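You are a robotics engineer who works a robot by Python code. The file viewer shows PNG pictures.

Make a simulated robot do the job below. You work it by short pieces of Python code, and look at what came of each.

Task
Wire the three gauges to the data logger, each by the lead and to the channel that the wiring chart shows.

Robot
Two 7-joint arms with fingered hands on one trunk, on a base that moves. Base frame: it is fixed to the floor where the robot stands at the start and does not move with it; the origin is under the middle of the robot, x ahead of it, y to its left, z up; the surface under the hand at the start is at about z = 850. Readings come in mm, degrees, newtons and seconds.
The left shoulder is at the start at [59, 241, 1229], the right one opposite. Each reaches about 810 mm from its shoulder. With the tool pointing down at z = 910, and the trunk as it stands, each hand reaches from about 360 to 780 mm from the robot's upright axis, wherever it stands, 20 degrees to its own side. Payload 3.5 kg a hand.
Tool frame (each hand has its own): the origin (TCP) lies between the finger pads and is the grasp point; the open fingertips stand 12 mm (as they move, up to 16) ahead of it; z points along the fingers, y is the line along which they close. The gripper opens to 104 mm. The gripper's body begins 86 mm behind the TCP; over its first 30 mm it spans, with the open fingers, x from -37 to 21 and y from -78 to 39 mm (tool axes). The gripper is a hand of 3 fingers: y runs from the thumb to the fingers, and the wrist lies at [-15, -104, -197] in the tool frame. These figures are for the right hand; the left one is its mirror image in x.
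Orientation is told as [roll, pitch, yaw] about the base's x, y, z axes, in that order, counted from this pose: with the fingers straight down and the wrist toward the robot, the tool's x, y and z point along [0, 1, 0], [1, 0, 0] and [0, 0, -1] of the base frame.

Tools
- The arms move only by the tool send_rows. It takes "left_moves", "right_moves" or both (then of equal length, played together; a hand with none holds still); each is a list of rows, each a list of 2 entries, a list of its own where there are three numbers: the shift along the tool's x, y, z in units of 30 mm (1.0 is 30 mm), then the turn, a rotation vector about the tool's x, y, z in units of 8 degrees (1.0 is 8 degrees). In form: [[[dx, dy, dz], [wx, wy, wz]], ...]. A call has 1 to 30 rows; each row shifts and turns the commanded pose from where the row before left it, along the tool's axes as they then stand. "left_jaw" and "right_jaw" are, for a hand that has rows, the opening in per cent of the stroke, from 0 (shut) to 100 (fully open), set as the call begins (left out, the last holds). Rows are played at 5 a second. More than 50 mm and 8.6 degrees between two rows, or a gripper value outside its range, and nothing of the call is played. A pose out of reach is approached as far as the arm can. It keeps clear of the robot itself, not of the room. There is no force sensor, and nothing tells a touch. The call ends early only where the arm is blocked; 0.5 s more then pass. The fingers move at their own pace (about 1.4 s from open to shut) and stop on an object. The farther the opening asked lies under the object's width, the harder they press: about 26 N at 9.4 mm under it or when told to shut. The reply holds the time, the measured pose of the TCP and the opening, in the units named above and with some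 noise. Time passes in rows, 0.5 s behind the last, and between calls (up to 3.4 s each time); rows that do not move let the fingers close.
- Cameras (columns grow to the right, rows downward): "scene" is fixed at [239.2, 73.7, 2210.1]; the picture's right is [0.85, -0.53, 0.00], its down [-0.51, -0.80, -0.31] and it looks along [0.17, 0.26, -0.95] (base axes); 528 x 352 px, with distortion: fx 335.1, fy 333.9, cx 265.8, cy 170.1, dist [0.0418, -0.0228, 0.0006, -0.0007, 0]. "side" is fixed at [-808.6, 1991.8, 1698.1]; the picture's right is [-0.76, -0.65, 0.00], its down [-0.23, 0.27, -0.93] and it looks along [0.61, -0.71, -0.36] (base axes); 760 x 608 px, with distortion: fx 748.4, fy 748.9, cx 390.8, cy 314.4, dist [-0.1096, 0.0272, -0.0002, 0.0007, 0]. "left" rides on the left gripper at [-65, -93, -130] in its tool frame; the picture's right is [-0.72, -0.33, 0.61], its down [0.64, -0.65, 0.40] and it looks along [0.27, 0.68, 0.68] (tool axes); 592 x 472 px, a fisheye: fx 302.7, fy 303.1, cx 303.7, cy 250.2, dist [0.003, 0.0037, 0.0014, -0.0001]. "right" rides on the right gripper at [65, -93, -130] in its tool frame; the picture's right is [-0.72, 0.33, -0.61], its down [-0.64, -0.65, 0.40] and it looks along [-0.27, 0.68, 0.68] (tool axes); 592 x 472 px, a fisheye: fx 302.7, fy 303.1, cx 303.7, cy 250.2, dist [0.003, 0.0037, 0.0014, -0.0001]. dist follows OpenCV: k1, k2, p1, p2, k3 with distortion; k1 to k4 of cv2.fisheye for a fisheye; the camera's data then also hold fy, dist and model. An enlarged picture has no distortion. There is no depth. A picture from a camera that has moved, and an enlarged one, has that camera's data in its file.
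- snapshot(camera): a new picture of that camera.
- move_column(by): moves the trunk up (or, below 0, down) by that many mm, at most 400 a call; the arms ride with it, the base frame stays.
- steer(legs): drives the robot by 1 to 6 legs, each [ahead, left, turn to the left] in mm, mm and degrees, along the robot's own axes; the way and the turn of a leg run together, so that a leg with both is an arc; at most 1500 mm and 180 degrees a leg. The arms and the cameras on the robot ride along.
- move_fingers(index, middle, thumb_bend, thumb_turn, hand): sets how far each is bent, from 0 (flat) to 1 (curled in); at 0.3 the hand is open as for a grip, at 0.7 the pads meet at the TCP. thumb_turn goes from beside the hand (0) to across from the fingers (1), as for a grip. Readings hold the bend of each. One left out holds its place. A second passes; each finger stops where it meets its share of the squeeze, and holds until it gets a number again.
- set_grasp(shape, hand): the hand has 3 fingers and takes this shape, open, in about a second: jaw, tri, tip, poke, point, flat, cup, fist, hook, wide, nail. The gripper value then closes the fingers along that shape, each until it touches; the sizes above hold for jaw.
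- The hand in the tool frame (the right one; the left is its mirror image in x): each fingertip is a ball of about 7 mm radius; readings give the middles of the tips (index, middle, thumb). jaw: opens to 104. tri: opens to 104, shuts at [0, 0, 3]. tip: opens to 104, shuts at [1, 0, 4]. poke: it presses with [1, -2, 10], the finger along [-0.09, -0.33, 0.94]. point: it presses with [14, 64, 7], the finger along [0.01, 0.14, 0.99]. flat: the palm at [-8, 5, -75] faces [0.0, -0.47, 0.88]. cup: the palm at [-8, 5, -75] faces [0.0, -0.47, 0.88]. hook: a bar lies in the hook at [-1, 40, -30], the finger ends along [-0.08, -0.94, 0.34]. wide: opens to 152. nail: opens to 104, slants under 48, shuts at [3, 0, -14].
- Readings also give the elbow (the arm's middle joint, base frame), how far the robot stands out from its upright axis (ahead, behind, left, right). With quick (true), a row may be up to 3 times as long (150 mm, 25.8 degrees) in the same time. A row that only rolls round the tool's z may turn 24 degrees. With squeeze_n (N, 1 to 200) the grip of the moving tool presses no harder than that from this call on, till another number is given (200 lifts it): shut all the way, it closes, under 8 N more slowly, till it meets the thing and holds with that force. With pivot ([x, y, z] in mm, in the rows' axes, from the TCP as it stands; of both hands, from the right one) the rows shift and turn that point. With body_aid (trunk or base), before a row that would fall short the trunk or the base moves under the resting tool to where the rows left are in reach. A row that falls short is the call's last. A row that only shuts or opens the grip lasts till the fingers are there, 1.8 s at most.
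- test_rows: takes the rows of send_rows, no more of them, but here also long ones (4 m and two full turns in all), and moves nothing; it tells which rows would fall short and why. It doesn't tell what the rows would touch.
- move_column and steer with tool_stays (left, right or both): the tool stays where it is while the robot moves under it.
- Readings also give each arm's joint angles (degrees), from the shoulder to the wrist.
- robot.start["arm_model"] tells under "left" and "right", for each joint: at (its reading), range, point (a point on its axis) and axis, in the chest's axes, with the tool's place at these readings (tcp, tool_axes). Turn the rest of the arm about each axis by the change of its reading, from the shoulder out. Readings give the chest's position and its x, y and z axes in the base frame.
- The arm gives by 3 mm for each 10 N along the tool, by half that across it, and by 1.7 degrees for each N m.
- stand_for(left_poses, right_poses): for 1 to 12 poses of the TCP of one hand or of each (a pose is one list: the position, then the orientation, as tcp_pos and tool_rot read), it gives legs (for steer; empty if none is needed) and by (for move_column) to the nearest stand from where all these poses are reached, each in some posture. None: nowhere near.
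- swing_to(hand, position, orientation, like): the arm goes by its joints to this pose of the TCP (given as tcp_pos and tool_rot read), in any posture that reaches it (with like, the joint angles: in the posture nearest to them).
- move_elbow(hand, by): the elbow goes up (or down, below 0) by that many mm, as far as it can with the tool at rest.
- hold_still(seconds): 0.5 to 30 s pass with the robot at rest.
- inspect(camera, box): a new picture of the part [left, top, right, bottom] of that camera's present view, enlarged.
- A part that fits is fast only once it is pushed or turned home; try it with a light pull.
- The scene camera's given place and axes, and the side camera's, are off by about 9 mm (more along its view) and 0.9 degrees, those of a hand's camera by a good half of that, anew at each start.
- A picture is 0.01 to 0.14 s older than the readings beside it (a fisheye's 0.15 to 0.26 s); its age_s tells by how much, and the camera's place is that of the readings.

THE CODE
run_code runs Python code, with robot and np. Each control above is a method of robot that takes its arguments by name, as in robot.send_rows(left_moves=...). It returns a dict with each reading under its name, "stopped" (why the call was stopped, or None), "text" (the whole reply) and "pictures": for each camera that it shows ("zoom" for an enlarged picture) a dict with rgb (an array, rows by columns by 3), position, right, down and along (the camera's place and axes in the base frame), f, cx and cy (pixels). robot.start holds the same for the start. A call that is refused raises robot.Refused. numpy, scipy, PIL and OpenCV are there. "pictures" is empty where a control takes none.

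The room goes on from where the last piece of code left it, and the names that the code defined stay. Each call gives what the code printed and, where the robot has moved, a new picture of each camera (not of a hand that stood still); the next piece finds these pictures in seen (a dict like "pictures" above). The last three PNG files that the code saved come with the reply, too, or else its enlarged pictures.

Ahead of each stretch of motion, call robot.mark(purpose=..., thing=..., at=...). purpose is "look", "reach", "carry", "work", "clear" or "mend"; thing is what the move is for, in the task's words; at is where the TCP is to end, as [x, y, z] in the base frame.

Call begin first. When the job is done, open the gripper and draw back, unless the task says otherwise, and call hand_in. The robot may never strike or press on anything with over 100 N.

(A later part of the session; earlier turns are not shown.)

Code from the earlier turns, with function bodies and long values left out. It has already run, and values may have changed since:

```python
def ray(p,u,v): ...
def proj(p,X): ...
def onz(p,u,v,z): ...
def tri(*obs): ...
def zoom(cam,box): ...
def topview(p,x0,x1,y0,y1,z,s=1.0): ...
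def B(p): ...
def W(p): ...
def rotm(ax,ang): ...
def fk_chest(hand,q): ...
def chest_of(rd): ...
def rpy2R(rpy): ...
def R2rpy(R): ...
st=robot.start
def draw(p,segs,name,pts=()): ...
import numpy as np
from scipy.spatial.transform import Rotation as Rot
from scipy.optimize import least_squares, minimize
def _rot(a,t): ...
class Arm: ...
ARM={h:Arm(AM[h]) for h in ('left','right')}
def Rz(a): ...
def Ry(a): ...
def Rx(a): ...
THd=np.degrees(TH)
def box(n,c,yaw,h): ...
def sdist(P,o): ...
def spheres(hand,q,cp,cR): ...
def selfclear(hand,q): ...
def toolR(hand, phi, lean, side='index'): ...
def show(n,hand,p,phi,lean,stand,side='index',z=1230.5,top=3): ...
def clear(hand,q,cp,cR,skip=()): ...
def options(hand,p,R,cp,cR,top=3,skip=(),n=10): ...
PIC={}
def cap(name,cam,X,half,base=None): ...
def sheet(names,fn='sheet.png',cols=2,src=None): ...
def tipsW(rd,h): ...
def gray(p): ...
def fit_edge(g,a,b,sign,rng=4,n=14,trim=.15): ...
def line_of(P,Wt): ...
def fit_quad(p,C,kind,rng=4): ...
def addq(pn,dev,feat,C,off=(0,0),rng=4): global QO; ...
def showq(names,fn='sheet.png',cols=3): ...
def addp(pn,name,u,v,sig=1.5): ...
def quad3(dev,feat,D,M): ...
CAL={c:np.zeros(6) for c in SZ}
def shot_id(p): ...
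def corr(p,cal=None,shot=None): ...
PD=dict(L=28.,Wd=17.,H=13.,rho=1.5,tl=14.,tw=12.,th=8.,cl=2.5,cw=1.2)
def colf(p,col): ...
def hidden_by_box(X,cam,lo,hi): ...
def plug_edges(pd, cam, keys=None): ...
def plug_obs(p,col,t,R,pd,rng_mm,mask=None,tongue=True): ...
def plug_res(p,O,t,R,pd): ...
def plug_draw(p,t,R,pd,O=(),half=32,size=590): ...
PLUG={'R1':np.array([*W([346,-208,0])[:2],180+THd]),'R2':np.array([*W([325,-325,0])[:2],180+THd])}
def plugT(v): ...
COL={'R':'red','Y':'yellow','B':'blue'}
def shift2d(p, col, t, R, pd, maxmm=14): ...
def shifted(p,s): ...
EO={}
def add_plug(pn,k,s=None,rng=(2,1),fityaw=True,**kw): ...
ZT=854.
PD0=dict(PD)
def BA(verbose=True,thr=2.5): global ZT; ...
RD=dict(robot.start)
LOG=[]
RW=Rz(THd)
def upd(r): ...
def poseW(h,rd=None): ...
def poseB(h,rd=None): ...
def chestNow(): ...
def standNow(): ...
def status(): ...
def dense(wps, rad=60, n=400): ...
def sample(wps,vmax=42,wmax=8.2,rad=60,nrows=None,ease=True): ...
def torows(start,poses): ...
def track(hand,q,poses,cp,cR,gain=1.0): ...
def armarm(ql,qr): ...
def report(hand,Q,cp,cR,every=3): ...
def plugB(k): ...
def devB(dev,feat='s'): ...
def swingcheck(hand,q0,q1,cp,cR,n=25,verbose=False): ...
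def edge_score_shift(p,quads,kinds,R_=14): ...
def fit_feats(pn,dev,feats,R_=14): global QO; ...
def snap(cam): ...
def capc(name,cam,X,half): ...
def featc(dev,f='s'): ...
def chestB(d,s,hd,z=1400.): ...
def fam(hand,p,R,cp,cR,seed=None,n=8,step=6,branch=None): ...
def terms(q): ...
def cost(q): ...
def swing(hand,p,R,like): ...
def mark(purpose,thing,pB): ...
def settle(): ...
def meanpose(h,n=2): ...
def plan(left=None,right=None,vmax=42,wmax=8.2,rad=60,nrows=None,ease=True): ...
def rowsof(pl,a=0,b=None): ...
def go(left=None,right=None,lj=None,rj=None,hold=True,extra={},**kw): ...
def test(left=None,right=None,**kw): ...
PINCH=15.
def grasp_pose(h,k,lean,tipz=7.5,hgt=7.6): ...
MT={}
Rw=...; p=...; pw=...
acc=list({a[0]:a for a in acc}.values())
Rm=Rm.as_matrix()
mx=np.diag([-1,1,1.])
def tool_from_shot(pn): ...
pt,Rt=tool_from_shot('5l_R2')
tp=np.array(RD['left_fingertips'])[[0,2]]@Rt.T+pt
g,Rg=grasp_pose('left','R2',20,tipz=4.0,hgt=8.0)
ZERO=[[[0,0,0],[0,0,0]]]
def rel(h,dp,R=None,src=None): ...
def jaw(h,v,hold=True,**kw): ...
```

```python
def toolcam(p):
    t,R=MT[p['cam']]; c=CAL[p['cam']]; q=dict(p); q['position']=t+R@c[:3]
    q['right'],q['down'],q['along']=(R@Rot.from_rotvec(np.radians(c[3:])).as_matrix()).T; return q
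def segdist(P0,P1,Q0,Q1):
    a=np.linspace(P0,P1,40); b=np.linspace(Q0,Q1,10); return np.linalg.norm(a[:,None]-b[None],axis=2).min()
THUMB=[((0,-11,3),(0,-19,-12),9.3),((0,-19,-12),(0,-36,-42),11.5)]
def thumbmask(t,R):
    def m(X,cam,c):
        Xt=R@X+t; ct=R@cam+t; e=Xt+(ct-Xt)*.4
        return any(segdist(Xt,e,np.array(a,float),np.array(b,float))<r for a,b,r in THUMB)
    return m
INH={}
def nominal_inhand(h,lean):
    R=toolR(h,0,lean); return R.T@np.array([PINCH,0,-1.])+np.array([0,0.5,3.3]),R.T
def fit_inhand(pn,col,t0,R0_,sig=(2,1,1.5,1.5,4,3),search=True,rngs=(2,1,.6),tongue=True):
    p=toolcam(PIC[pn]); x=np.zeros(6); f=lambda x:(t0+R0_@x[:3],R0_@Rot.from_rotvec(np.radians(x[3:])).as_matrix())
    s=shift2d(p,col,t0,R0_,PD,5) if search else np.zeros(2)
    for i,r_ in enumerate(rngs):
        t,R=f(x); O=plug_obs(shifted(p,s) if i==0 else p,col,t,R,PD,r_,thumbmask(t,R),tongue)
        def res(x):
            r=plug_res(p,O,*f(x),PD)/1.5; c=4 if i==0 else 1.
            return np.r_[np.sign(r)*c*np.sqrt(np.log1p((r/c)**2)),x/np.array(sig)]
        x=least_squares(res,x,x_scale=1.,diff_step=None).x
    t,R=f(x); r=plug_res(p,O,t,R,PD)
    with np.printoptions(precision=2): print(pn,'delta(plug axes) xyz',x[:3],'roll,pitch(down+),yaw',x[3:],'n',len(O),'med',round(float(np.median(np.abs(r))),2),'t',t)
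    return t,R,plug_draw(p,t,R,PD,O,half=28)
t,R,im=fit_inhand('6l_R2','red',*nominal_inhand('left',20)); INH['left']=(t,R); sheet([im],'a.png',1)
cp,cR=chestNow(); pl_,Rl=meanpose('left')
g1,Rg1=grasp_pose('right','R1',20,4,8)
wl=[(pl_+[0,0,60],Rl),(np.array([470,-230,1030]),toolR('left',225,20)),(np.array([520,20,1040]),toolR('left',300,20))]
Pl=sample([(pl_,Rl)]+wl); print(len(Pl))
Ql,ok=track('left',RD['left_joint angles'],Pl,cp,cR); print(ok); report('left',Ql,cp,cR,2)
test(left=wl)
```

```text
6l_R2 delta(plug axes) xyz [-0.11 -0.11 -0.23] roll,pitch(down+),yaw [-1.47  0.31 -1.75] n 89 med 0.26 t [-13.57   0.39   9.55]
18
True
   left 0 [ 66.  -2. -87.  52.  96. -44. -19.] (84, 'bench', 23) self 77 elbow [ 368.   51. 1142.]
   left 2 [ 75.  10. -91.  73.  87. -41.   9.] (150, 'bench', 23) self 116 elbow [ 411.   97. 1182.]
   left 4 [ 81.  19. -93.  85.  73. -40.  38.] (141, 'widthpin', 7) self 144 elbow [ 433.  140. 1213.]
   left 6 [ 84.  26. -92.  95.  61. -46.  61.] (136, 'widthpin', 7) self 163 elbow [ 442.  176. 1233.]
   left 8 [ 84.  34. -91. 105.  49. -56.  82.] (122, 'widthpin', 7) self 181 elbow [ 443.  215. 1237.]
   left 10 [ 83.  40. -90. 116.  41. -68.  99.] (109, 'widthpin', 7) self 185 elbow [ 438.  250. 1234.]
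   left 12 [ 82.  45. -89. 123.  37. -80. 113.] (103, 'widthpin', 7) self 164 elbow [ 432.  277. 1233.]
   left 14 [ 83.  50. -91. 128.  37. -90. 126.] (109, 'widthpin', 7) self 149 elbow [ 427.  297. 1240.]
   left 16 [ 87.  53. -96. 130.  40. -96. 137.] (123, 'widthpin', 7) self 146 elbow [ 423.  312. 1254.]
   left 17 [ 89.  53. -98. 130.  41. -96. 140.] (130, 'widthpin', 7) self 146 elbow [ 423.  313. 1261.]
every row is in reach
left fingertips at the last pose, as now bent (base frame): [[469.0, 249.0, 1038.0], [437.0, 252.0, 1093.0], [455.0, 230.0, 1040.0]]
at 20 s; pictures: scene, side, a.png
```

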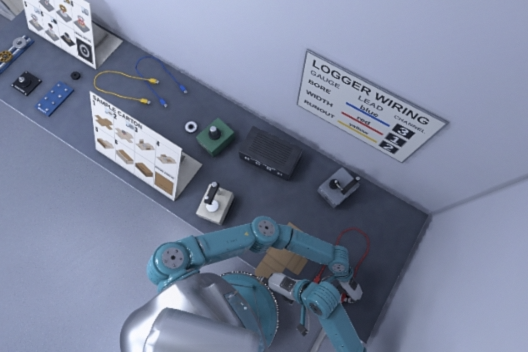

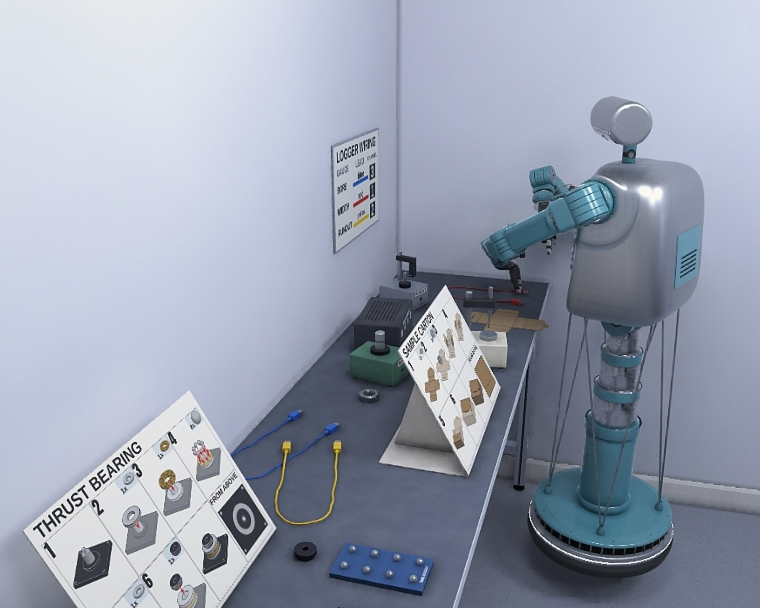

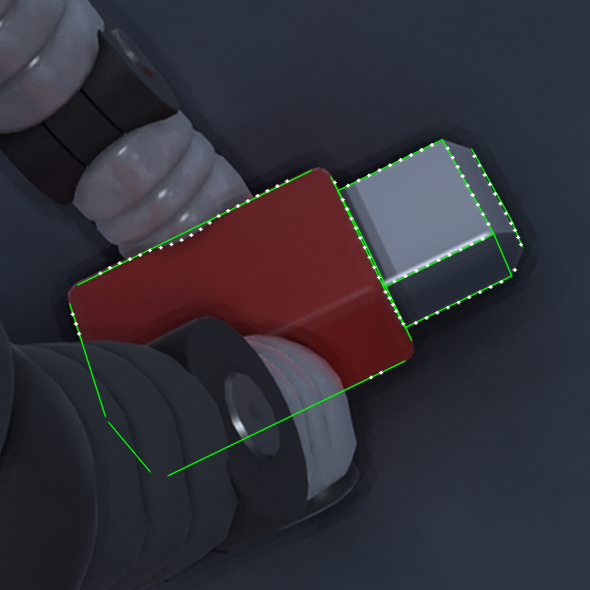

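```python
def famshow(n,hand,p,R,stand,z,branch=-1,seed=None,step=12,mn=0):
    c,Rc=chestB(*stand,z=z); F=fam(hand,p,R,c,Rc,seed=seed,n=5,step=step,branch=branch)
    F=sorted(F,key=lambda q:(Rc@ARM[hand].fk(q)[2][3])[2]); print(n,stand,z,len(F))
    F=[q for q in F if selfclear(hand,q)>20 and q[2]<60 and ARM[hand].margin(q)>=mn]
    for q in [F[i] for i in sorted(set(np.linspace(0,len(F)-1,5).round().astype(int)))] if F else []:
        print('   ',np.round(q),'el',np.round(Rc@ARM[hand].fk(q)[2][3]+c),clear(hand,q,c,Rc),'self',round(selfclear(hand,q)))
s0=standNow(); s0=tuple(round(float(v),1) for v in s0)
famshow('mid','left',(520,-20,1020),toolR('left',280,20),s0,1285)
famshow('mid','left',(540,0,1000),toolR('left',270,20),s0,1285)
for stand,z in[(s0,1285),(s0,1400),((-40,0,-10),1350),((0,0,0),1350),((0,-50,0),1350)]:
    famshow('L1pre','left',(540,273,920),toolR('left',5,20),stand,z)
    famshow('L1','left',(595,278,888),toolR('left',5,20),stand,z)
```

```text
mid (1.6, 1.1, -25.3) 1285 23
    [  20.    4.   -9.  127.   -8. -103.   48.] el [ 252.  167. 1000.] (65, 'width', 6) self 40
    [  32.   35.  -33.  127.   15. -100.   84.] el [ 344.  282. 1068.] (-40, 'widthpin', 6) self 153
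    [ 61.  52. -70. 127.  29. -89. 110.] el [ 404.  321. 1179.] (47, 'widthpin', 7) self 157
    [  90.   53. -103.  127.   35.  -79.  126.] el [ 427.  315. 1261.] (131, 'widthpin', 7) self 157
    [ 122.   39. -141.  127.   39.  -62.  149.] el [ 430.  259. 1375.] (179, 'runarm', 23) self 157
mid (1.6, 1.1, -25.3) 1285 24
    [ 18.   4.   1. 123.   3. -95.  33.] el [246. 176. 997.] (64, 'width', 6) self 45
    [ 25.  38. -24. 123.  22. -87.  69.] el [ 323.  310. 1063.] (-32, 'widthpin', 9) self 181
    [ 52.  58. -61. 123.  31. -74.  95.] el [ 381.  356. 1171.] (53, 'widthpin', 7) self 189
    [  88.   60. -104.  123.   34.  -63.  113.] el [ 409.  350. 1257.] (111, 'sign', 7) self 189
    [ 120.   48. -144.  123.   31.  -50.  137.] el [ 424.  301. 1354.] (148, 'logger', 23) self 189
L1pre (1.6, 1.1, -25.3) 1285 14
    [  12.   -1.   21.  113.  -44. -102.   90.] el [212. 176. 988.] (34, 'widtharm', 23) self 31
    [   9.   12.   12.  113.  -33. -110.  101.] el [221. 238. 992.] (23, 'widtharm', 12) self 90
    [  23.   61.  -38.  113.   26. -114.  159.] el [ 322.  398. 1136.] (6, 'widthpin', 12) self 239
    [  41.   68.  -63.  113.   37. -108.  170.] el [ 348.  402. 1181.] (34, 'widtharm', 23) self 241
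    [ 107.   59. -145.  113.   58.  -85. -169.] el [ 408.  353. 1296.] (34, 'widtharm', 23) self 241
L1 (1.6, 1.1, -25.3) 1285 22
    [ 19.   3.  22.  95. -42. -94.  95.] el [252. 179. 999.] (31, 'logger', 23) self 54
    [ 25.  -7.  34.  95. -53. -85.  87.] el [ 253.  123. 1009.] (31, 'logger', 23) self 20
    [  18.   42.  -17.   95.    3. -109.  135.] el [ 302.  339. 1064.] (-39, 'widtharm', 10) self 197
    [  38.   59.  -55.   95.   30. -102.  159.] el [ 353.  375. 1147.] (14, 'widtharm', 13) self 241
    [ 64.  63. -91.  95.  43. -94. 170.] el [ 383.  370. 1200.] (31, 'logger', 23) self 248
L1pre (1.6, 1.1, -25.3) 1400 22
    [  8.   0.  19.  89. -42. -85. 107.] el [ 189.  191. 1103.] (34, 'widtharm', 23) self 35
    [  5.  23.  -5.  89. -18. -97. 128.] el [ 220.  290. 1123.] (13, 'widthpin', 12) self 134
    [  13.   42.  -32.   89.    7. -100.  151.] el [ 275.  350. 1175.] (15, 'widthpin', 13) self 196
    [ 32.  54. -65.  89.  26. -95. 168.] el [ 327.  364. 1233.] (34, 'widtharm', 23) self 224
    [  81.   46. -139.   89.   57.  -72. -166.] el [ 411.  301. 1336.] (34, 'widtharm', 23) self 214
L1 (1.6, 1.1, -25.3) 1400 31
    [ 19.   4.  21.  67. -43. -76. 113.] el [ 249.  187. 1122.] (31, 'logger', 23) self 59
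    [ 23.  -4.  36.  67. -56. -68. 106.] el [ 250.  146. 1128.] (31, 'logger', 23) self 33
    [ 18.  27. -16.  67. -11. -87. 135.] el [ 279.  280. 1146.] (-3, 'widthpin', 10) self 146
    [ 32.  43. -57.  67.  20. -86. 156.] el [ 332.  320. 1205.] (31, 'logger', 23) self 194
    [ 51.  47. -93.  67.  39. -78. 170.] el [ 371.  314. 1252.] (31, 'logger', 23) self 205
L1pre (-40, 0, -10) 1350 22
    [ 28.  -0.   2.  73. -42. -89. 107.] el [ 191.  202. 1089.] (34, 'widtharm', 23) self 42
    [ 30.  14. -19.  73. -21. -97. 120.] el [ 207.  264. 1100.] (24, 'widtharm', 12) self 95
    [ 41.  28. -48.  73.   6. -99. 139.] el [ 241.  321. 1143.] (5, 'widthpin', 12) self 147
    [ 62.  36. -89.  73.  36. -92. 159.] el [ 287.  341. 1217.] (34, 'widtharm', 23) self 178
    [  81.   31. -123.   73.   58.  -79.  171.] el [ 319.  318. 1279.] (34, 'widtharm', 23) self 175
L1 (-40, 0, -10) 1350 33
    [ 43.   1.   3.  41. -43. -75. 118.] el [ 254.  201. 1138.] (31, 'logger', 23) self 73
    [ 46.  -7.  27.  41. -65. -68. 112.] el [ 254.  168. 1145.] (31, 'logger', 23) self 56
    [ 51. -14.  52.  41. -88. -59. 109.] el [ 261.  142. 1163.] (31, 'logger', 23) self 51
    [ 63.  22. -90.  41.  38. -77. 149.] el [ 301.  271. 1205.] (31, 'logger', 23) self 138
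    [  78.   15. -142.   41.   81.  -62.  158.] el [ 325.  240. 1253.] (31, 'logger', 23) self 134
L1pre (0, 0, 0) 1350 19
    [ 29.  -2. -13.  72. -37. -92. 111.] el [ 195.  224. 1091.] (34, 'widtharm', 23) self 30
    [  37.   14.  -41.   72.   -9. -100.  129.] el [ 223.  296. 1116.] (7, 'widthpin', 12) self 95
    [ 48.  22. -63.  72.  11. -99. 143.] el [ 251.  330. 1154.] (9, 'widthpin', 12) self 128
    [ 61.  25. -87.  72.  30. -94. 156.] el [ 280.  344. 1200.] (32, 'widthpin', 13) self 147
    [  79.   21. -119.   72.   54.  -82.  170.] el [ 315.  328. 1266.] (34, 'widtharm', 23) self 149
L1 (0, 0, 0) 1350 24
    [ 44.  -7.  -4.  39. -45. -75. 119.] el [ 255.  204. 1142.] (31, 'logger', 23) self 47
    [ 45. -15.  21.  39. -67. -68. 113.] el [ 255.  173. 1150.] (31, 'logger', 23) self 33
    [ 50. -21.  46.  39. -90. -59. 111.] el [ 261.  149. 1167.] (31, 'logger', 23) self 31
    [ 65.  11. -96.  39.  38. -77. 149.] el [ 301.  271. 1204.] (31, 'logger', 23) self 109
    [  78.    3. -146.   39.   84.  -62.  158.] el [ 324.  240. 1251.] (31, 'logger', 23) self 104
L1pre (0, -50, 0) 1350 21
    [ 28.  -1.  -4.  74. -39. -87. 104.] el [ 189.  183. 1087.] (34, 'widtharm', 23) self 34
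    [ 34.  17. -32.  74. -12. -96. 123.] el [ 207.  264. 1110.] (24, 'widthpin', 13) self 106
    [ 47.  29. -63.  74.  13. -95. 142.] el [ 241.  314. 1161.] (17, 'widthpin', 12) self 150
    [ 66.  32. -96.  74.  36. -88. 158.] el [ 278.  326. 1225.] (34, 'widtharm', 23) self 169
    [  84.   25. -129.   74.   58.  -74.  170.] el [ 313.  299. 1289.] (34, 'widtharm', 23) self 163
L1 (0, -50, 0) 1350 32
    [ 42.  -1.  -3.  42. -40. -73. 114.] el [ 251.  182. 1135.] (31, 'logger', 23) self 61
    [ 45.   7. -28.  42. -18. -78. 123.] el [ 257.  216. 1143.] (31, 'logger', 23) self 85
    [ 51.  14. -53.  42.   4. -79. 133.] el [ 270.  242. 1162.] (22, 'widthpin', 10) self 108
    [ 62.  18. -88.  42.  32. -76. 145.] el [ 292.  256. 1198.] (31, 'logger', 23) self 126
    [  78.   11. -139.   42.   75.  -61.  157.] el [ 321.  230. 1252.] (31, 'logger', 23) self 124
at 20 s; pictures: none, as the robot has not moved
```

```python
for p,ph in[((560,-170,1000),255),((570,-150,960),260),((580,-190,980),250)]:
    famshow('mid %s %s'%(p,ph),'left',p,toolR('left',ph,20),s0,1285)
for stand,z in[((0,-20,-15),1400),((-30,0,-20),1400),((-60,0,-25),1400)]:
    famshow('L1pre','left',(555,274,905),toolR('left',5,20),stand,z)
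    famshow('L1','left',(595,278,888),toolR('left',5,20),stand,z)
```

```text
mid (560, -170, 1000) 255 (1.6, 1.1, -25.3) 1285 21
    [ 36.  -2. -15.  95.   4. -84.  35.] el [ 303.  102. 1041.] (78, 'runarm', 23) self 41
    [ 48.  19. -41.  95.  23. -78.  60.] el [ 376.  177. 1084.] (45, 'widthpin', 6) self 122
    [ 68.  31. -72.  95.  36. -66.  82.] el [ 428.  211. 1167.] (65, 'widthpin', 7) self 169
    [  97.   30. -113.   95.   47.  -48.  106.] el [ 451.  195. 1283.] (78, 'runarm', 23) self 173
    [ 115.   17. -142.   95.   48.  -31.  130.] el [ 434.  140. 1366.] (78, 'runarm', 23) self 135
mid (570, -150, 960) 260 (1.6, 1.1, -25.3) 1285 21
    [ 31.  -3. -13.  93.   0. -79.  36.] el [ 283.  110. 1027.] (55, 'runarm', 23) self 33
    [ 42.  19. -39.  93.  17. -75.  62.] el [ 357.  188. 1064.] (29, 'widtharm', 6) self 117
    [ 61.  32. -70.  93.  30. -65.  85.] el [ 415.  221. 1142.] (37, 'widthpin', 7) self 167
    [  90.   31. -111.   93.   39.  -50.  111.] el [ 450.  203. 1253.] (55, 'runarm', 23) self 177
    [ 109.   19. -141.   93.   40.  -35.  137.] el [ 443.  147. 1334.] (55, 'runarm', 23) self 145
mid (580, -190, 980) 250 (1.6, 1.1, -25.3) 1285 21
    [ 39.  -5. -12.  84.   6. -77.  26.] el [ 309.   85. 1053.] (52, 'runarm', 23) self 39
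    [ 46.  10. -32.  84.  21. -73.  45.] el [ 359.  142. 1073.] (52, 'runarm', 23) self 95
    [ 67.  27. -72.  84.  40. -59.  71.] el [ 425.  189. 1161.] (52, 'runarm', 23) self 158
    [  94.   26. -113.   84.   52.  -39.   95.] el [ 450.  173. 1270.] (52, 'runarm', 23) self 163
    [ 111.   13. -143.   84.   52.  -22.  121.] el [ 435.  121. 1343.] (52, 'runarm', 23) self 130
L1pre (0, -20, -15) 1400 21
    [ 18.   4.   6.  71. -39. -81. 113.] el [ 208.  200. 1121.] (48, 'widtharm', 23) self 49
    [ 20.  18. -16.  71. -19. -89. 127.] el [ 225.  260. 1134.] (22, 'widthpin', 12) self 113
    [ 30.  34. -46.  71.   6. -91. 146.] el [ 265.  313. 1177.] (16, 'widthpin', 12) self 162
    [ 42.  40. -72.  71.  23. -88. 158.] el [ 298.  327. 1217.] (37, 'widthpin', 13) self 182
    [  62.   40. -107.   71.   43.  -79.  172.] el [ 339.  317. 1270.] (48, 'widtharm', 23) self 189
L1 (0, -20, -15) 1400 34
    [ 29.   6.   6.  52. -40. -74. 118.] el [ 256.  196. 1146.] (31, 'logger', 23) self 72
    [ 30.  17. -18.  52. -19. -80. 129.] el [ 267.  239. 1156.] (23, 'widthpin', 10) self 108
    [ 36.  26. -43.  52.   2. -81. 140.] el [ 288.  270. 1180.] (21, 'widthpin', 10) self 137
    [ 52.  33. -87.  52.  33. -76. 157.] el [ 328.  285. 1231.] (31, 'logger', 23) self 163
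    [  73.   25. -140.   52.   71.  -59.  171.] el [ 368.  245. 1288.] (31, 'logger', 23) self 157
L1pre (-30, 0, -20) 1400 32
    [ 21.   6.  10.  67. -39. -81. 115.] el [ 209.  205. 1126.] (48, 'widtharm', 23) self 60
    [ 20.  15.  -5.  67. -26. -87. 123.] el [ 219.  245. 1133.] (32, 'widthpin', 12) self 99
    [ 24.  27. -28.  67.  -6. -90. 137.] el [ 245.  291. 1157.] (12, 'widthpin', 12) self 144
    [ 42.  41. -69.  67.  24. -87. 158.] el [ 297.  324. 1219.] (39, 'widthpin', 13) self 185
    [  61.   41. -104.   67.   45.  -78.  171.] el [ 334.  313. 1269.] (48, 'widtharm', 23) self 192
L1 (-30, 0, -20) 1400 33
    [ 32.   8.   9.  46. -40. -73. 121.] el [ 259.  201. 1157.] (31, 'logger', 23) self 85
    [ 32.  18. -15.  46. -19. -78. 130.] el [ 270.  238. 1166.] (27, 'widthpin', 10) self 114
    [ 37.  26. -41.  46.   3. -79. 141.] el [ 288.  264. 1186.] (26, 'widthpin', 10) self 140
    [ 52.  33. -85.  46.  35. -74. 156.] el [ 324.  276. 1232.] (31, 'logger', 23) self 164
    [  71.   26. -139.   46.   74.  -59.  168.] el [ 357.  240. 1281.] (31, 'logger', 23) self 159
L1pre (-60, 0, -25) 1400 33
    [ 23.   5.  21.  64. -44. -77. 112.] el [ 207.  182. 1132.] (48, 'widtharm', 23) self 69
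    [ 21.  18.  -1.  64. -24. -85. 124.] el [ 219.  239. 1139.] (36, 'widthpin', 12) self 118
    [ 24.  31. -24.  64.  -4. -88. 137.] el [ 243.  283. 1165.] (18, 'widthpin', 12) self 157
    [ 41.  44. -66.  64.  26. -84. 157.] el [ 291.  312. 1224.] (43, 'widthpin', 13) self 195
    [  64.   44. -112.   64.   52.  -73.  171.] el [ 333.  293. 1282.] (48, 'widtharm', 23) self 202
L1 (-60, 0, -25) 1400 34
    [ 35.  10.  21.  40. -47. -68. 119.] el [ 262.  184. 1169.] (31, 'logger', 23) self 99
    [ 40.   3.  45.  40. -69. -60. 114.] el [ 265.  152. 1177.] (31, 'logger', 23) self 83
    [ 40.  31. -47.  40.  11. -75. 143.] el [ 292.  252. 1202.] (31, 'logger', 23) self 156
    [ 55.  35. -93.  40.  45. -69. 156.] el [ 321.  254. 1241.] (31, 'logger', 23) self 172
    [  70.   28. -146.   40.   86.  -54.  164.] el [ 345.  216. 1278.] (31, 'logger', 23) self 164
at 20 s; pictures: none, as the robot has not moved
```

```python
cp,cR=chestNow(); pl_,Rl=meanpose('left'); pr_,Rr=meanpose('right')
wl=[(pl_+[0,0,70],Rl),(np.array([560,-170,1000.]),toolR('left',255,20))]
wr=[(g1+[0,0,90],Rg1),(g1+[0,0,22],Rg1)]
Pl=sample([(pl_,Rl)]+wl,rad=55); Pr=sample([(pr_,Rr)]+wr,vmax=32,rad=60); print(len(Pl),len(Pr))
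dl=8; n=dl+len(Pr); Pl2=Pl+[Pl[-1]]*(n-len(Pl)); Pr2=[(pr_,Rr)]*dl+Pr
Ql,ok=track('left',RD['left_joint angles'],Pl2,cp,cR,0); Qr,ok2=track('right',RD['right_joint angles'],Pr2,cp,cR,0); print(ok,ok2)
report('right',Qr[dl:],cp,cR,1); print([round(armarm(a,b)) for a,b in zip(Ql,Qr)])
rows=dict(left_moves=torows((pl_,Rl),Pl2),right_moves=torows((pr_,Rr),Pr2)); print(robot.test_rows(**rows)['text'])
```

```text
12 11
True True
   right 0 [ 62.  15. -59. 115.  92. -90. -15.] (16, 'sidewall', 7) self 90 elbow [ 148. -398. 1136.]
   right 1 [ 61.  17. -59. 110.  93. -90. -22.] (12, 'sidewall', 7) self 113 elbow [ 142. -402. 1132.]
   right 2 [ 60.  17. -59. 105.  93. -91. -28.] (10, 'sidewall', 7) self 127 elbow [ 138. -404. 1129.]
   right 3 [ 59.  17. -60.  98.  94. -91. -34.] (10, 'sidewall', 7) self 126 elbow [ 137. -404. 1127.]
   right 4 [ 60.  17. -60.  91.  94. -92. -40.] (13, 'sidewall', 7) self 125 elbow [ 139. -401. 1127.]
   right 5 [ 60.  16. -60.  83.  94. -93. -47.] (18, 'sidewall', 7) self 122 elbow [ 144. -397. 1128.]
   right 6 [ 60.  14. -61.  75.  94. -94. -53.] (25, 'sidewall', 7) self 117 elbow [ 149. -390. 1128.]
   right 7 [ 60.  12. -62.  67.  93. -94. -60.] (34, 'sidewall', 7) self 111 elbow [ 155. -380. 1127.]
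   right 8 [ 60.  10. -63.  59.  92. -93. -65.] (45, 'sidewall', 7) self 103 elbow [ 159. -369. 1123.]
   right 9 [ 59.   8. -64.  55.  91. -92. -69.] (53, 'sidewall', 7) self 98 elbow [ 160. -361. 1118.]
   right 10 [ 58.   8. -64.  53.  91. -91. -70.] (57, 'sidewall', 7) self 95 elbow [ 161. -357. 1117.]
[73, 97, 106, 105, 104, 105, 110, 117, 112, 100, 89, 78, 68, 64, 69, 82, 96, 104, 107]
every row is in reach
left fingertips at the last pose, as now bent (base frame): [[592.0, 86.0, 998.0], [571.0, 111.0, 1052.0], [568.0, 82.0, 1000.0]]
right fingertips at the last pose, as now bent (base frame): [[381.0, 16.0, 883.0], [430.0, -30.0, 926.0], [431.0, -91.0, 883.0]]
at 20 s; pictures: scene, side
```

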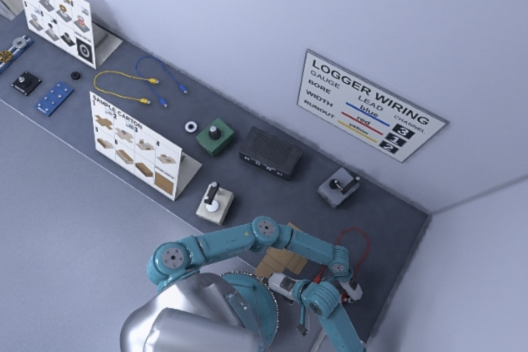

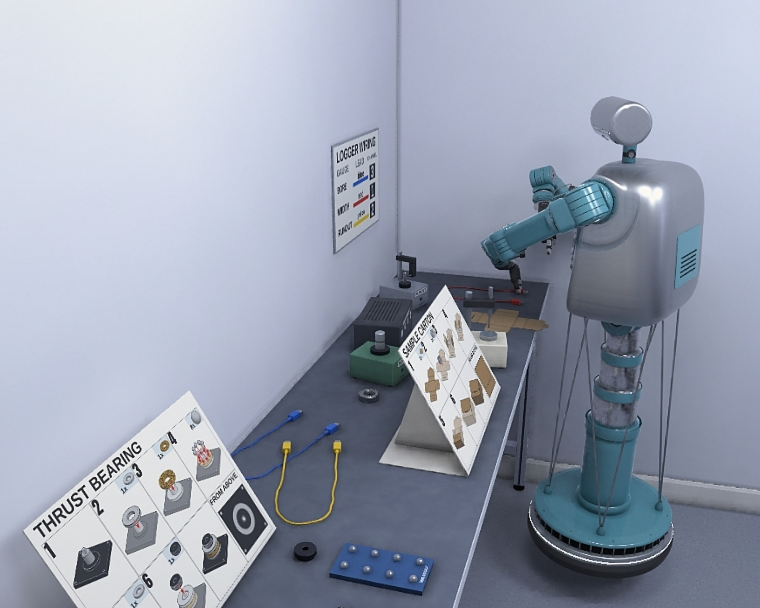

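```python
wl=[(pl_+[0,0,70],Rl),(np.array([570,-160,1010.]),toolR('left',258,20))]
mark('carry','red lead',wl[-1][0])
go(left=wl,rad=55,vmax=38); status()
def cap_inhand(name,h,half=34):
    p,R=poseW(h); return capc(name,h,p+R@(INH[h][0]+INH[h][1]@[-4,0,0]),half)
cap_inhand('7l','left'); t,R,im=fit_inhand('7l','red',*INH['left']); INH['left']=(t,R); sheet([im],'a.png',1)
```

```text
t 23.7 stopped None stand [  1.6   1.1 -25.3] chest [25.5, -0.1, 1285.3] tilt 4.1
left [ 570.  -157.5 1010.9] [-19.7   0.3 -11.9] w 11.6 q [ 74.  33. -80.  94.  40. -65.  87.] elbow [ 435.6  219.1 1199. ] clear (77, 'runarm', 23) tips [[0.1, 12.5, 3.8], [8.3, -1.2, -58.9], [0.1, -10.7, 2.4]]
right [ 237.9  -82.7 1087.4] [11.8 -0.2 85.8] w 104.1 q [ 62.  15. -59. 118.  92. -90. -12.] elbow [ 152.3 -394.  1138.8] clear (19, 'sidewall', 7) tips [[-0.1, 58.0, 1.7], [-9.2, -3.1, -47.6], [-0.4, -60.6, 2.3]]
7l delta(plug axes) xyz [0.15 4.63 1.03] roll,pitch(down+),yaw [ 0.18 -1.19 -0.79] n 52 med 0.51 t [-14.16   5.04   8.79]
at 24 s; pictures: scene, left, side, a.png
```

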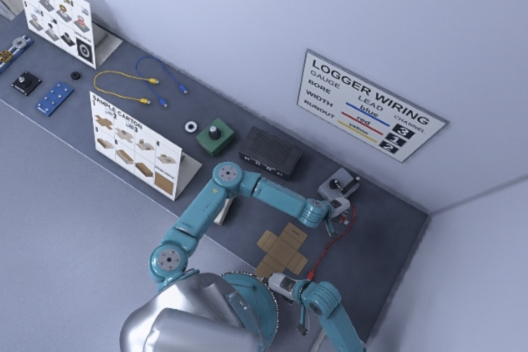

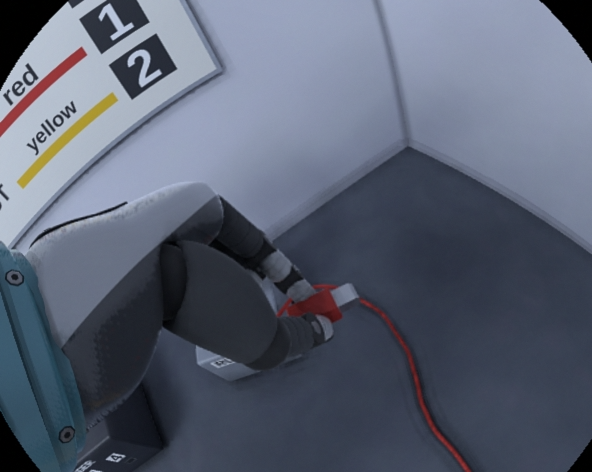

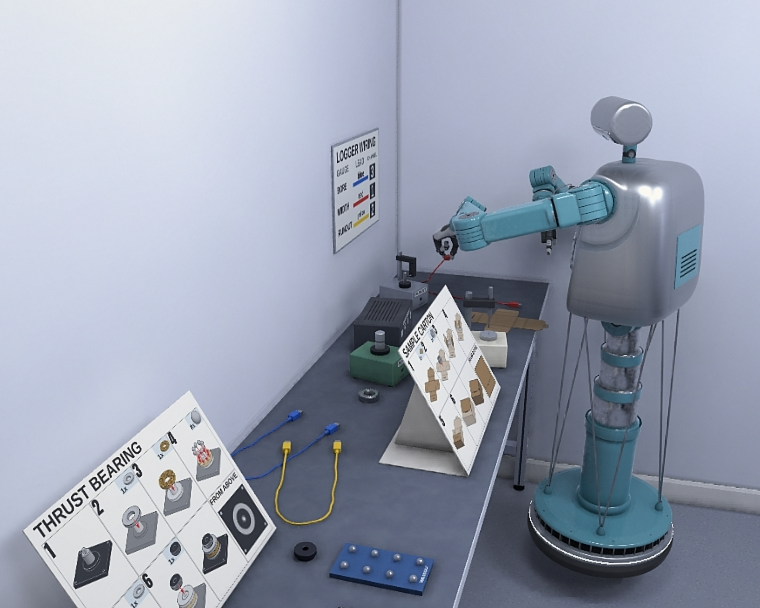

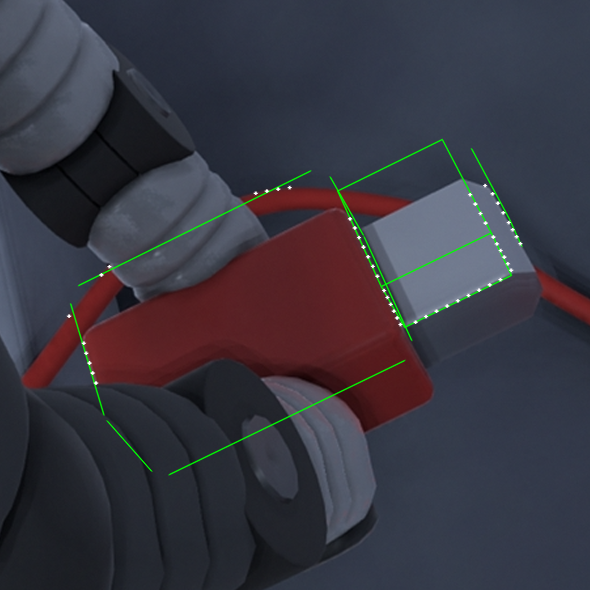

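```python
t6,R6,_=fit_inhand('6l_R2','red',*nominal_inhand('left',20))
t,R,im=fit_inhand('7l','red',t6,R6,search=False,rngs=(1,.6)); INH['left']=(t,R)
capc('7s_R1','side',plugT(PLUG['R1'])[0],60); capc('7c_R1','scene',plugT(PLUG['R1'])[0],80); capc('7c_all','scene',W([520,-150,860]),260)
sheet([im]+[plug_draw(corr(PIC[n]),*plugT(PLUG['R1']),PD,half=40) for n in('7s_R1','7c_R1')]+[PIC['7c_all']['rgb']],'a.png')
capc('7l_run','left',featc('run'),60); capc('7l_log','left',featc('log','s4'),50)
sheet(['7l_run','7l_log'],'b.png')
```

```text
6l_R2 delta(plug axes) xyz [-0.11 -0.11 -0.23] roll,pitch(down+),yaw [-1.47  0.31 -1.75] n 89 med 0.26 t [-13.57   0.39   9.55]
7l delta(plug axes) xyz [ 0.03  0.33 -0.09] roll,pitch(down+),yaw [-0.46 -0.09  0.32] n 79 med 0.18 t [-13.57   0.71   9.65]
at 24 s; pictures: a.png, b.png
```

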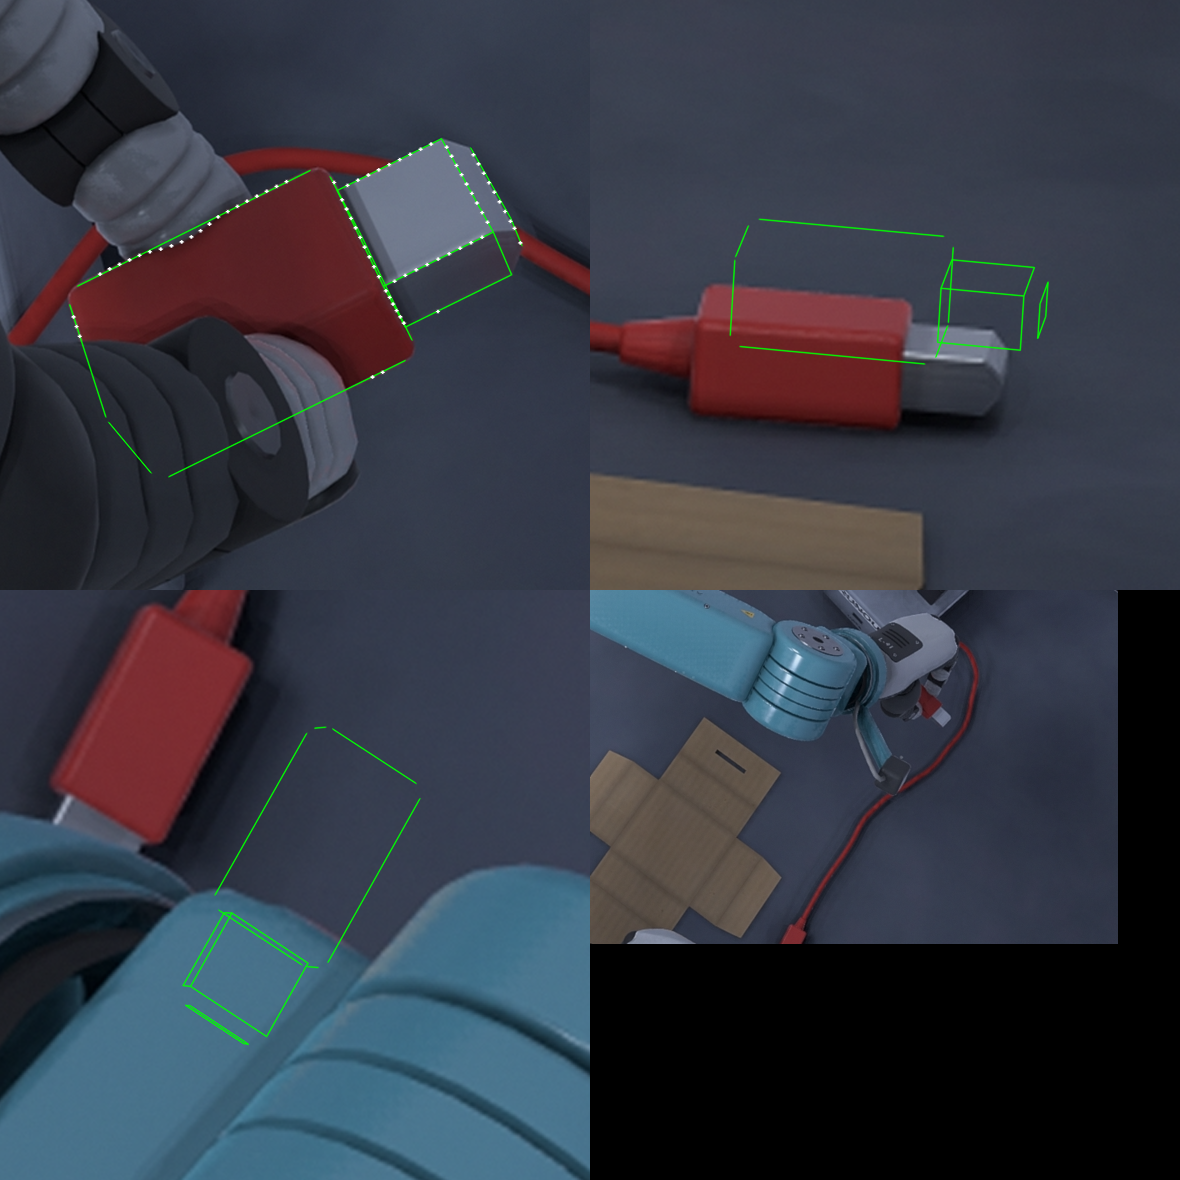

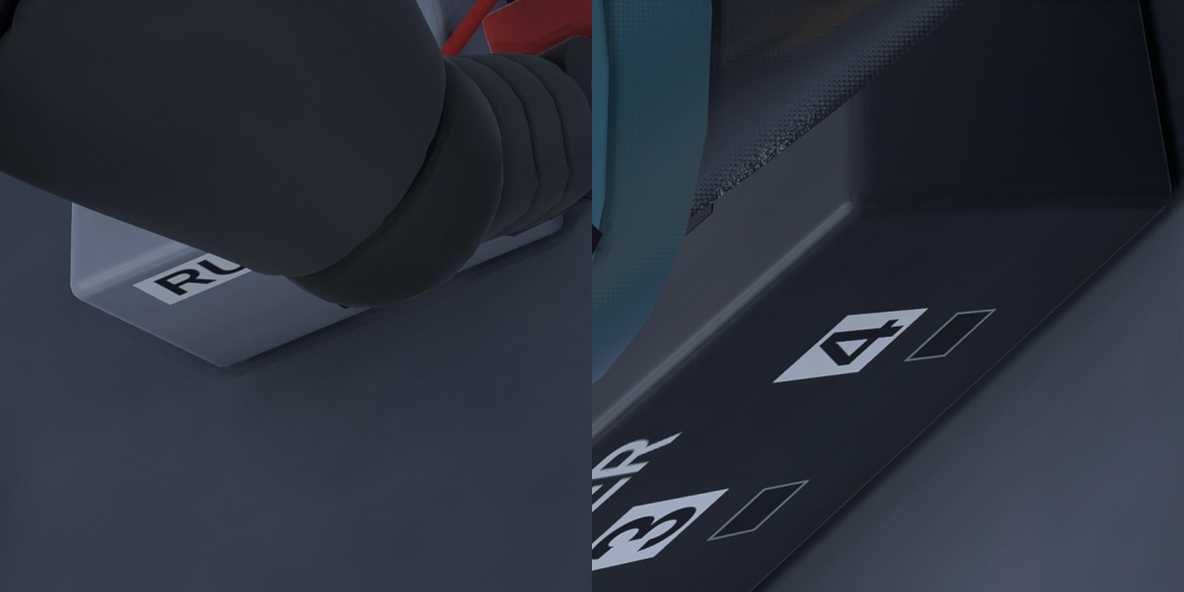

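```python
fit_feats('7l_log','log',['s3','s4','l4'])
X=onz(corr(PIC['7c_R1']),*proj(corr(PIC['7c_R1']),plugT(PLUG['R1'])[0]),ZT+7)
def locate(k,pn,yaw=None,maxmm=60):
    p=corr(PIC[pn]); v=PLUG[k].copy()
    if yaw is not None: v[2]=yaw+THd
    t,R=plugT(v); s=shift2d(p,COL[k[0]],t,R,PD,maxmm); v[:2]=onz(p,*(proj(p,t)+s),t[2])[:2]; PLUG[k]=v
PLUG['R1b']=PLUG['R1'].copy(); locate('R1b','7c_R1')
print(add_plug('7c_R1','R1b'),add_plug('7s_R1','R1b')); BA(); print(plugB('R1b'))
g1,Rg1=grasp_pose('right','R1b',20,4,8)
cp,cR=chestNow(); pr_,Rr=meanpose('right'); ql=RD['left_joint angles']
for via in[(320,-110,990),(335,-130,960),(340,-160,975)]:
    wr=[(np.array(via,float),Rg1),(g1+[0,0,22],Rg1)]
    Pr=sample([(pr_,Rr)]+wr,vmax=32,rad=60); Qr,ok=track('right',RD['right_joint angles'],Pr,cp,cR,0)
    print(via,ok,[clear('right',q,cp,cR)[0] for q in Qr],[round(armarm(ql,q)) for q in Qr],[round(selfclear('right',q)) for q in Qr])
```

```text
7l_log shift [-4. -5.] score 15.0 px/mm 4.4 [('s3', [-3.6, -5.4], np.float64(0.5), ''), ('s4', [-3.3, -5.3], np.float64(0.5), ''), ('l4', [-3.1, -6.7], np.float64(0.3), '')]
[-0.2  3.   2.3] [1.5 0.6 1.9]
left [ 0.34 -0.4  -0.21  0.51 -0.3   0.22] +- [0.51 0.5  0.68 0.08 0.08 0.07]
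right [-0.9   3.09  4.72 -0.04 -0.45 -0.11] +- [0.67 0.77 0.71 0.09 0.08 0.08]
scene [5.13 6.62 4.04 0.16 0.16 0.49] +- [2.44 2.11 1.11 0.09 0.1  0.05]
side [-4.11  1.55 -8.94  0.31 -0.1   0.01] +- [1.91 1.32 2.31 0.04 0.05 0.05]
bore [312.49 657.79 882.64  12.85] +- [0.91 1.01 0.71 1.59]
log [472.4  448.74 882.64  30.52] +- [0.63 0.46 0.65 0.06]
run [617.23 201.71 882.7    7.98] +- [0.63 0.51 0.66 0.14]
width [174.91 380.94 882.67  35.09] +- [0.61 0.59 0.72 1.53]
B1 [376.07 964.26 -83.46] +- [0.99 0.84 0.4 ]
B2 [266.74 951.05 -83.58] +- [0.92 0.83 0.38]
R1 [390.76 -41.9  204.68] +- [0.45 0.5  0.2 ]
R1b [381.26 -16.5  206.9 ] +- [0.45 0.51 0.35]
R2 [ 436.64 -141.9   204.66] +- [0.49 0.58 0.16]
Y1 [ 288.61 1076.63  -47.09] +- [1.03 0.92 0.26]
Y2 [ 206.74 1003.26  -47.75] +- [0.94 0.88 0.3 ]
{'pitch': 49.99, 'sw': 12.81, 'sh': 8.74, 'lw': 18.15, 'lh': 19.26, 'lz': 24.1, 'runw': 71.99, 'borew': 48.0, 'widthw': 58.0, 'gh': 15.04, 'gz': 25.1, 'L': 27.81, 'Wd': 15.9, 'H': 13.69, 'rho': 1.39, 'tl': 13.23, 'tw': 11.88, 'th': 7.76, 'cl': 2.09, 'cw': 1.43} ZT 850.78 [0.6] it 2
shot max [0.66 0.79 0.58 0.08 0.17 0.08]
large res: [(('4s_ltips', 'tip4l2'), 1.1)]
(array([ 337.6, -177.9,  857.6]), np.float64(181.5997874574301))
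(320, -110, 990) True [21, 27, 35, 43, 51, 56, 60, 65, 72, 75] [140, 109, 80, 53, 37, 37, 50, 70, 86, 94] [90, 112, 110, 105, 100, 97, 94, 91, 87, 85]
(335, -130, 960) True [20, 22, 27, 35, 44, 52, 60, 67, 72, 75] [142, 114, 88, 64, 46, 41, 50, 70, 86, 94] [90, 112, 115, 110, 104, 99, 94, 90, 87, 85]
(340, -160, 975) True [18, 18, 20, 25, 33, 42, 52, 62, 71, 75] [142, 115, 90, 69, 57, 56, 62, 75, 88, 94] [91, 116, 120, 117, 112, 106, 100, 93, 87, 85]
at 24 s; pictures: none, as the robot has not moved
```

```python
mark('reach','red lead',g1)
go(right=[((338,-148,975),Rg1),(g1+[0,0,25],Rg1)],rj=28,vmax=32); status()
capc('8r_R1','right',plugT(PLUG['R1b'])[0]+[0,0,8],38); print(add_plug('8r_R1','R1b')); BA()
pt,Rt=tool_from_shot('8r_R1'); print(pt,R2rpy(Rt))
tp=np.array(RD['right_fingertips'])[[0,2]]@Rt.T+pt
draw(corr(PIC['8r_R1']),[],'b.png',[(W(x),7) for x in tp])
sheet([plug_draw(corr(PIC['8r_R1']),*plugT(PLUG['R1b']),PD,EO[('8r_R1','R1b')],half=36)],'a.png',1)
g1,Rg1=grasp_pose('right','R1b',20,4,8); print(g1-pt)
```

```text
t 26.5 stopped None stand [  1.6   1.1 -25.3] chest [25.5, -0.1, 1285.3] tilt 4.1
left [ 569.9 -157.8 1010.9] [-20.1  -0.1 -11.9] w 11.6 q [ 74.  33. -80.  95.  40. -64.  88.] elbow [ 433.8  219.4 1196.6] clear (78, 'runarm', 23) tips [[0.1, 12.5, 3.8], [8.3, -1.2, -58.9], [0.1, -10.7, 2.4]]
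right [ 353.5 -177.5  888.5] [20.1  0.1 91.4] w 28.9 q [ 58.   4. -64.  53.  90. -91. -69.] elbow [ 168.6 -341.4 1116.5] clear (72, 'sidewall', 7) tips [[-0.5, 21.6, 4.2], [-9.2, -3.1, -47.6], [0.3, -22.9, 2.7]]
[-11.6  -6.6  -0.1]
left [ 0.46 -0.45 -0.41  0.52 -0.29  0.23] +- [0.49 0.48 0.62 0.08 0.08 0.07]
right [-0.46  3.43  4.24 -0.02 -0.43 -0.1 ] +- [0.53 0.65 0.56 0.09 0.08 0.08]
scene [5.01 6.76 3.9  0.16 0.16 0.5 ] +- [2.44 2.1  1.05 0.09 0.1  0.05]
side [-4.34  1.56 -8.83  0.32 -0.09  0.02] +- [1.87 1.3  2.21 0.04 0.05 0.05]
bore [312.25 657.81 882.87  12.84] +- [0.84 0.99 0.66 1.59]
log [472.16 448.59 882.87  30.51] +- [0.53 0.42 0.59 0.06]
run [616.96 201.54 882.9    7.96] +- [0.51 0.43 0.6  0.14]
width [174.77 380.9  882.87  35.1 ] +- [0.58 0.57 0.67 1.53]
B1 [375.99 964.11 -83.52] +- [0.92 0.81 0.41]
B2 [266.65 950.94 -83.65] +- [0.86 0.81 0.38]
R1 [390.44 -42.01 204.63] +- [0.36 0.37 0.2 ]
R1b [380.94 -16.58 206.86] +- [0.36 0.39 0.22]
R2 [ 436.3  -142.    204.61] +- [0.4  0.44 0.16]
Y1 [ 288.56 1076.5   -47.13] +- [0.97 0.89 0.26]
Y2 [ 206.68 1003.17  -47.77] +- [0.88 0.86 0.3 ]
{'pitch': 49.99, 'sw': 12.81, 'sh': 8.74, 'lw': 18.15, 'lh': 19.25, 'lz': 24.09, 'runw': 71.99, 'borew': 48.0, 'widthw': 58.0, 'gh': 15.04, 'gz': 25.09, 'L': 27.8, 'Wd': 15.9, 'H': 13.69, 'rho': 1.38, 'tl': 13.2, 'tw': 11.79, 'th': 7.81, 'cl': 2.11, 'cw': 1.44} ZT 850.95 [0.53] it 2
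shot max [0.95 0.9  0.68 0.09 0.17 0.07]
large res: [(('4s_ltips', 'tip4l2'), 1.0)]
[ 353.6 -179.5  889.5] [19.9  0.1 91.4]
[  0.1   2.2 -26.8]
at 27 s; pictures: scene, right, side, b.png, a.png
```

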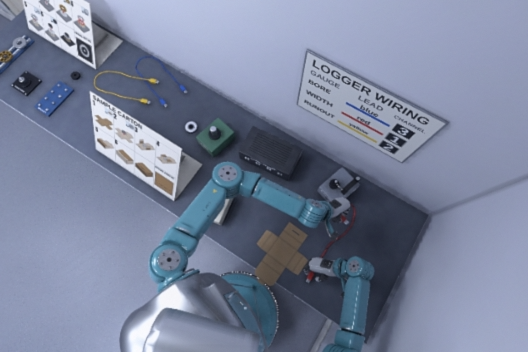

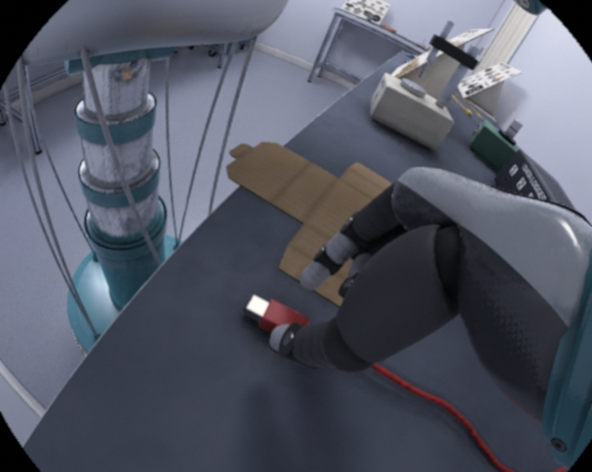

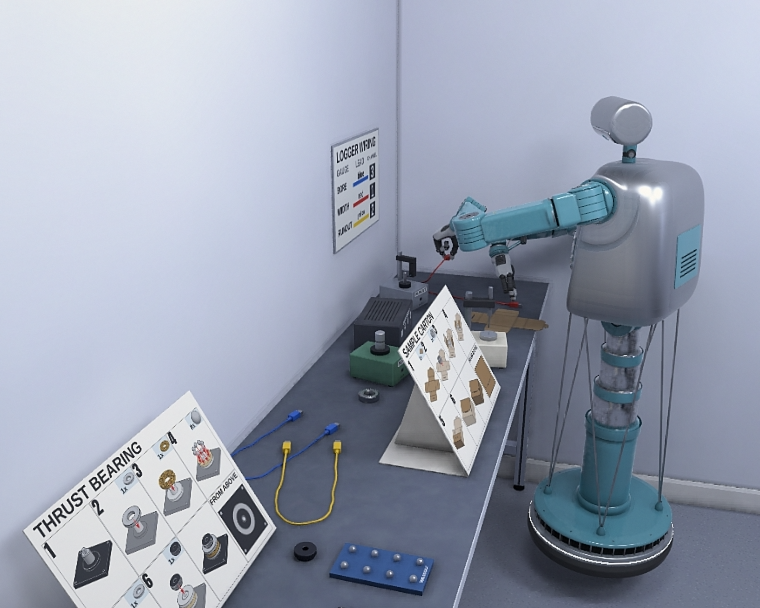

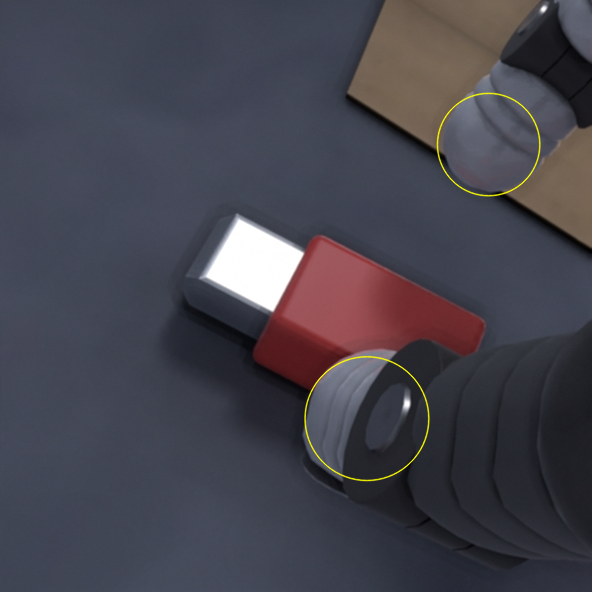

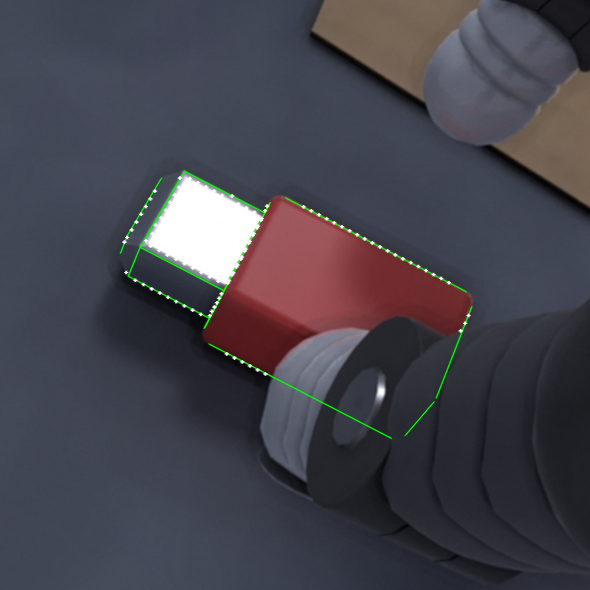

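```python
PD0.update(L=27.82,Wd=15.9,H=13.7,rho=1.38,tl=13.25,tw=11.92,th=7.75,cl=2.1,cw=1.4); PD.update(PD0); FIXPD=True
mark('reach','red lead',g1)
go(right=[rel('right',g1-pt+[0,-.3,.3])],vmax=10,hold=False)
jaw('right',0); status()
INH['right']=nominal_inhand('right',20)
cap_inhand('9r','right'); t,R,im=fit_inhand('9r','red',*INH['right'],search=False); INH['right']=(t,R); sheet([im],'a.png',1)
```

```text
t 29.3 stopped None stand [  1.6   1.1 -25.3] chest [25.8, 0.5, 1284.8] tilt 4.1
left [ 569.8 -157.8 1010.8] [-20.1  -0.1 -11.9] w 11.7 q [ 74.  33. -80.  95.  40. -64.  88.] elbow [ 433.8  219.4 1196.6] clear (77, 'runarm', 23) tips [[0.1, 12.5, 3.8], [8.3, -1.2, -58.9], [-2.4, -11.2, 1.7]]
right [ 354.5 -176.1  862.3] [19.9  0.2 91.3] w 11.0 q [ 57.   2. -65.  46.  88. -89. -74.] elbow [ 171.  -326.  1113.6] clear (63, 'bench', 23) tips [[0.3, 9.7, 4.8], [-8.6, -3.8, -47.7], [1.0, -16.5, 3.3]]
9r delta(plug axes) xyz [ 0.5   0.64 -2.69] roll,pitch(down+),yaw [ 1.27 -0.61 -0.22] n 80 med 0.38 t [13.3  -0.14 12.07]
at 29 s; pictures: scene, right, side, a.png
```

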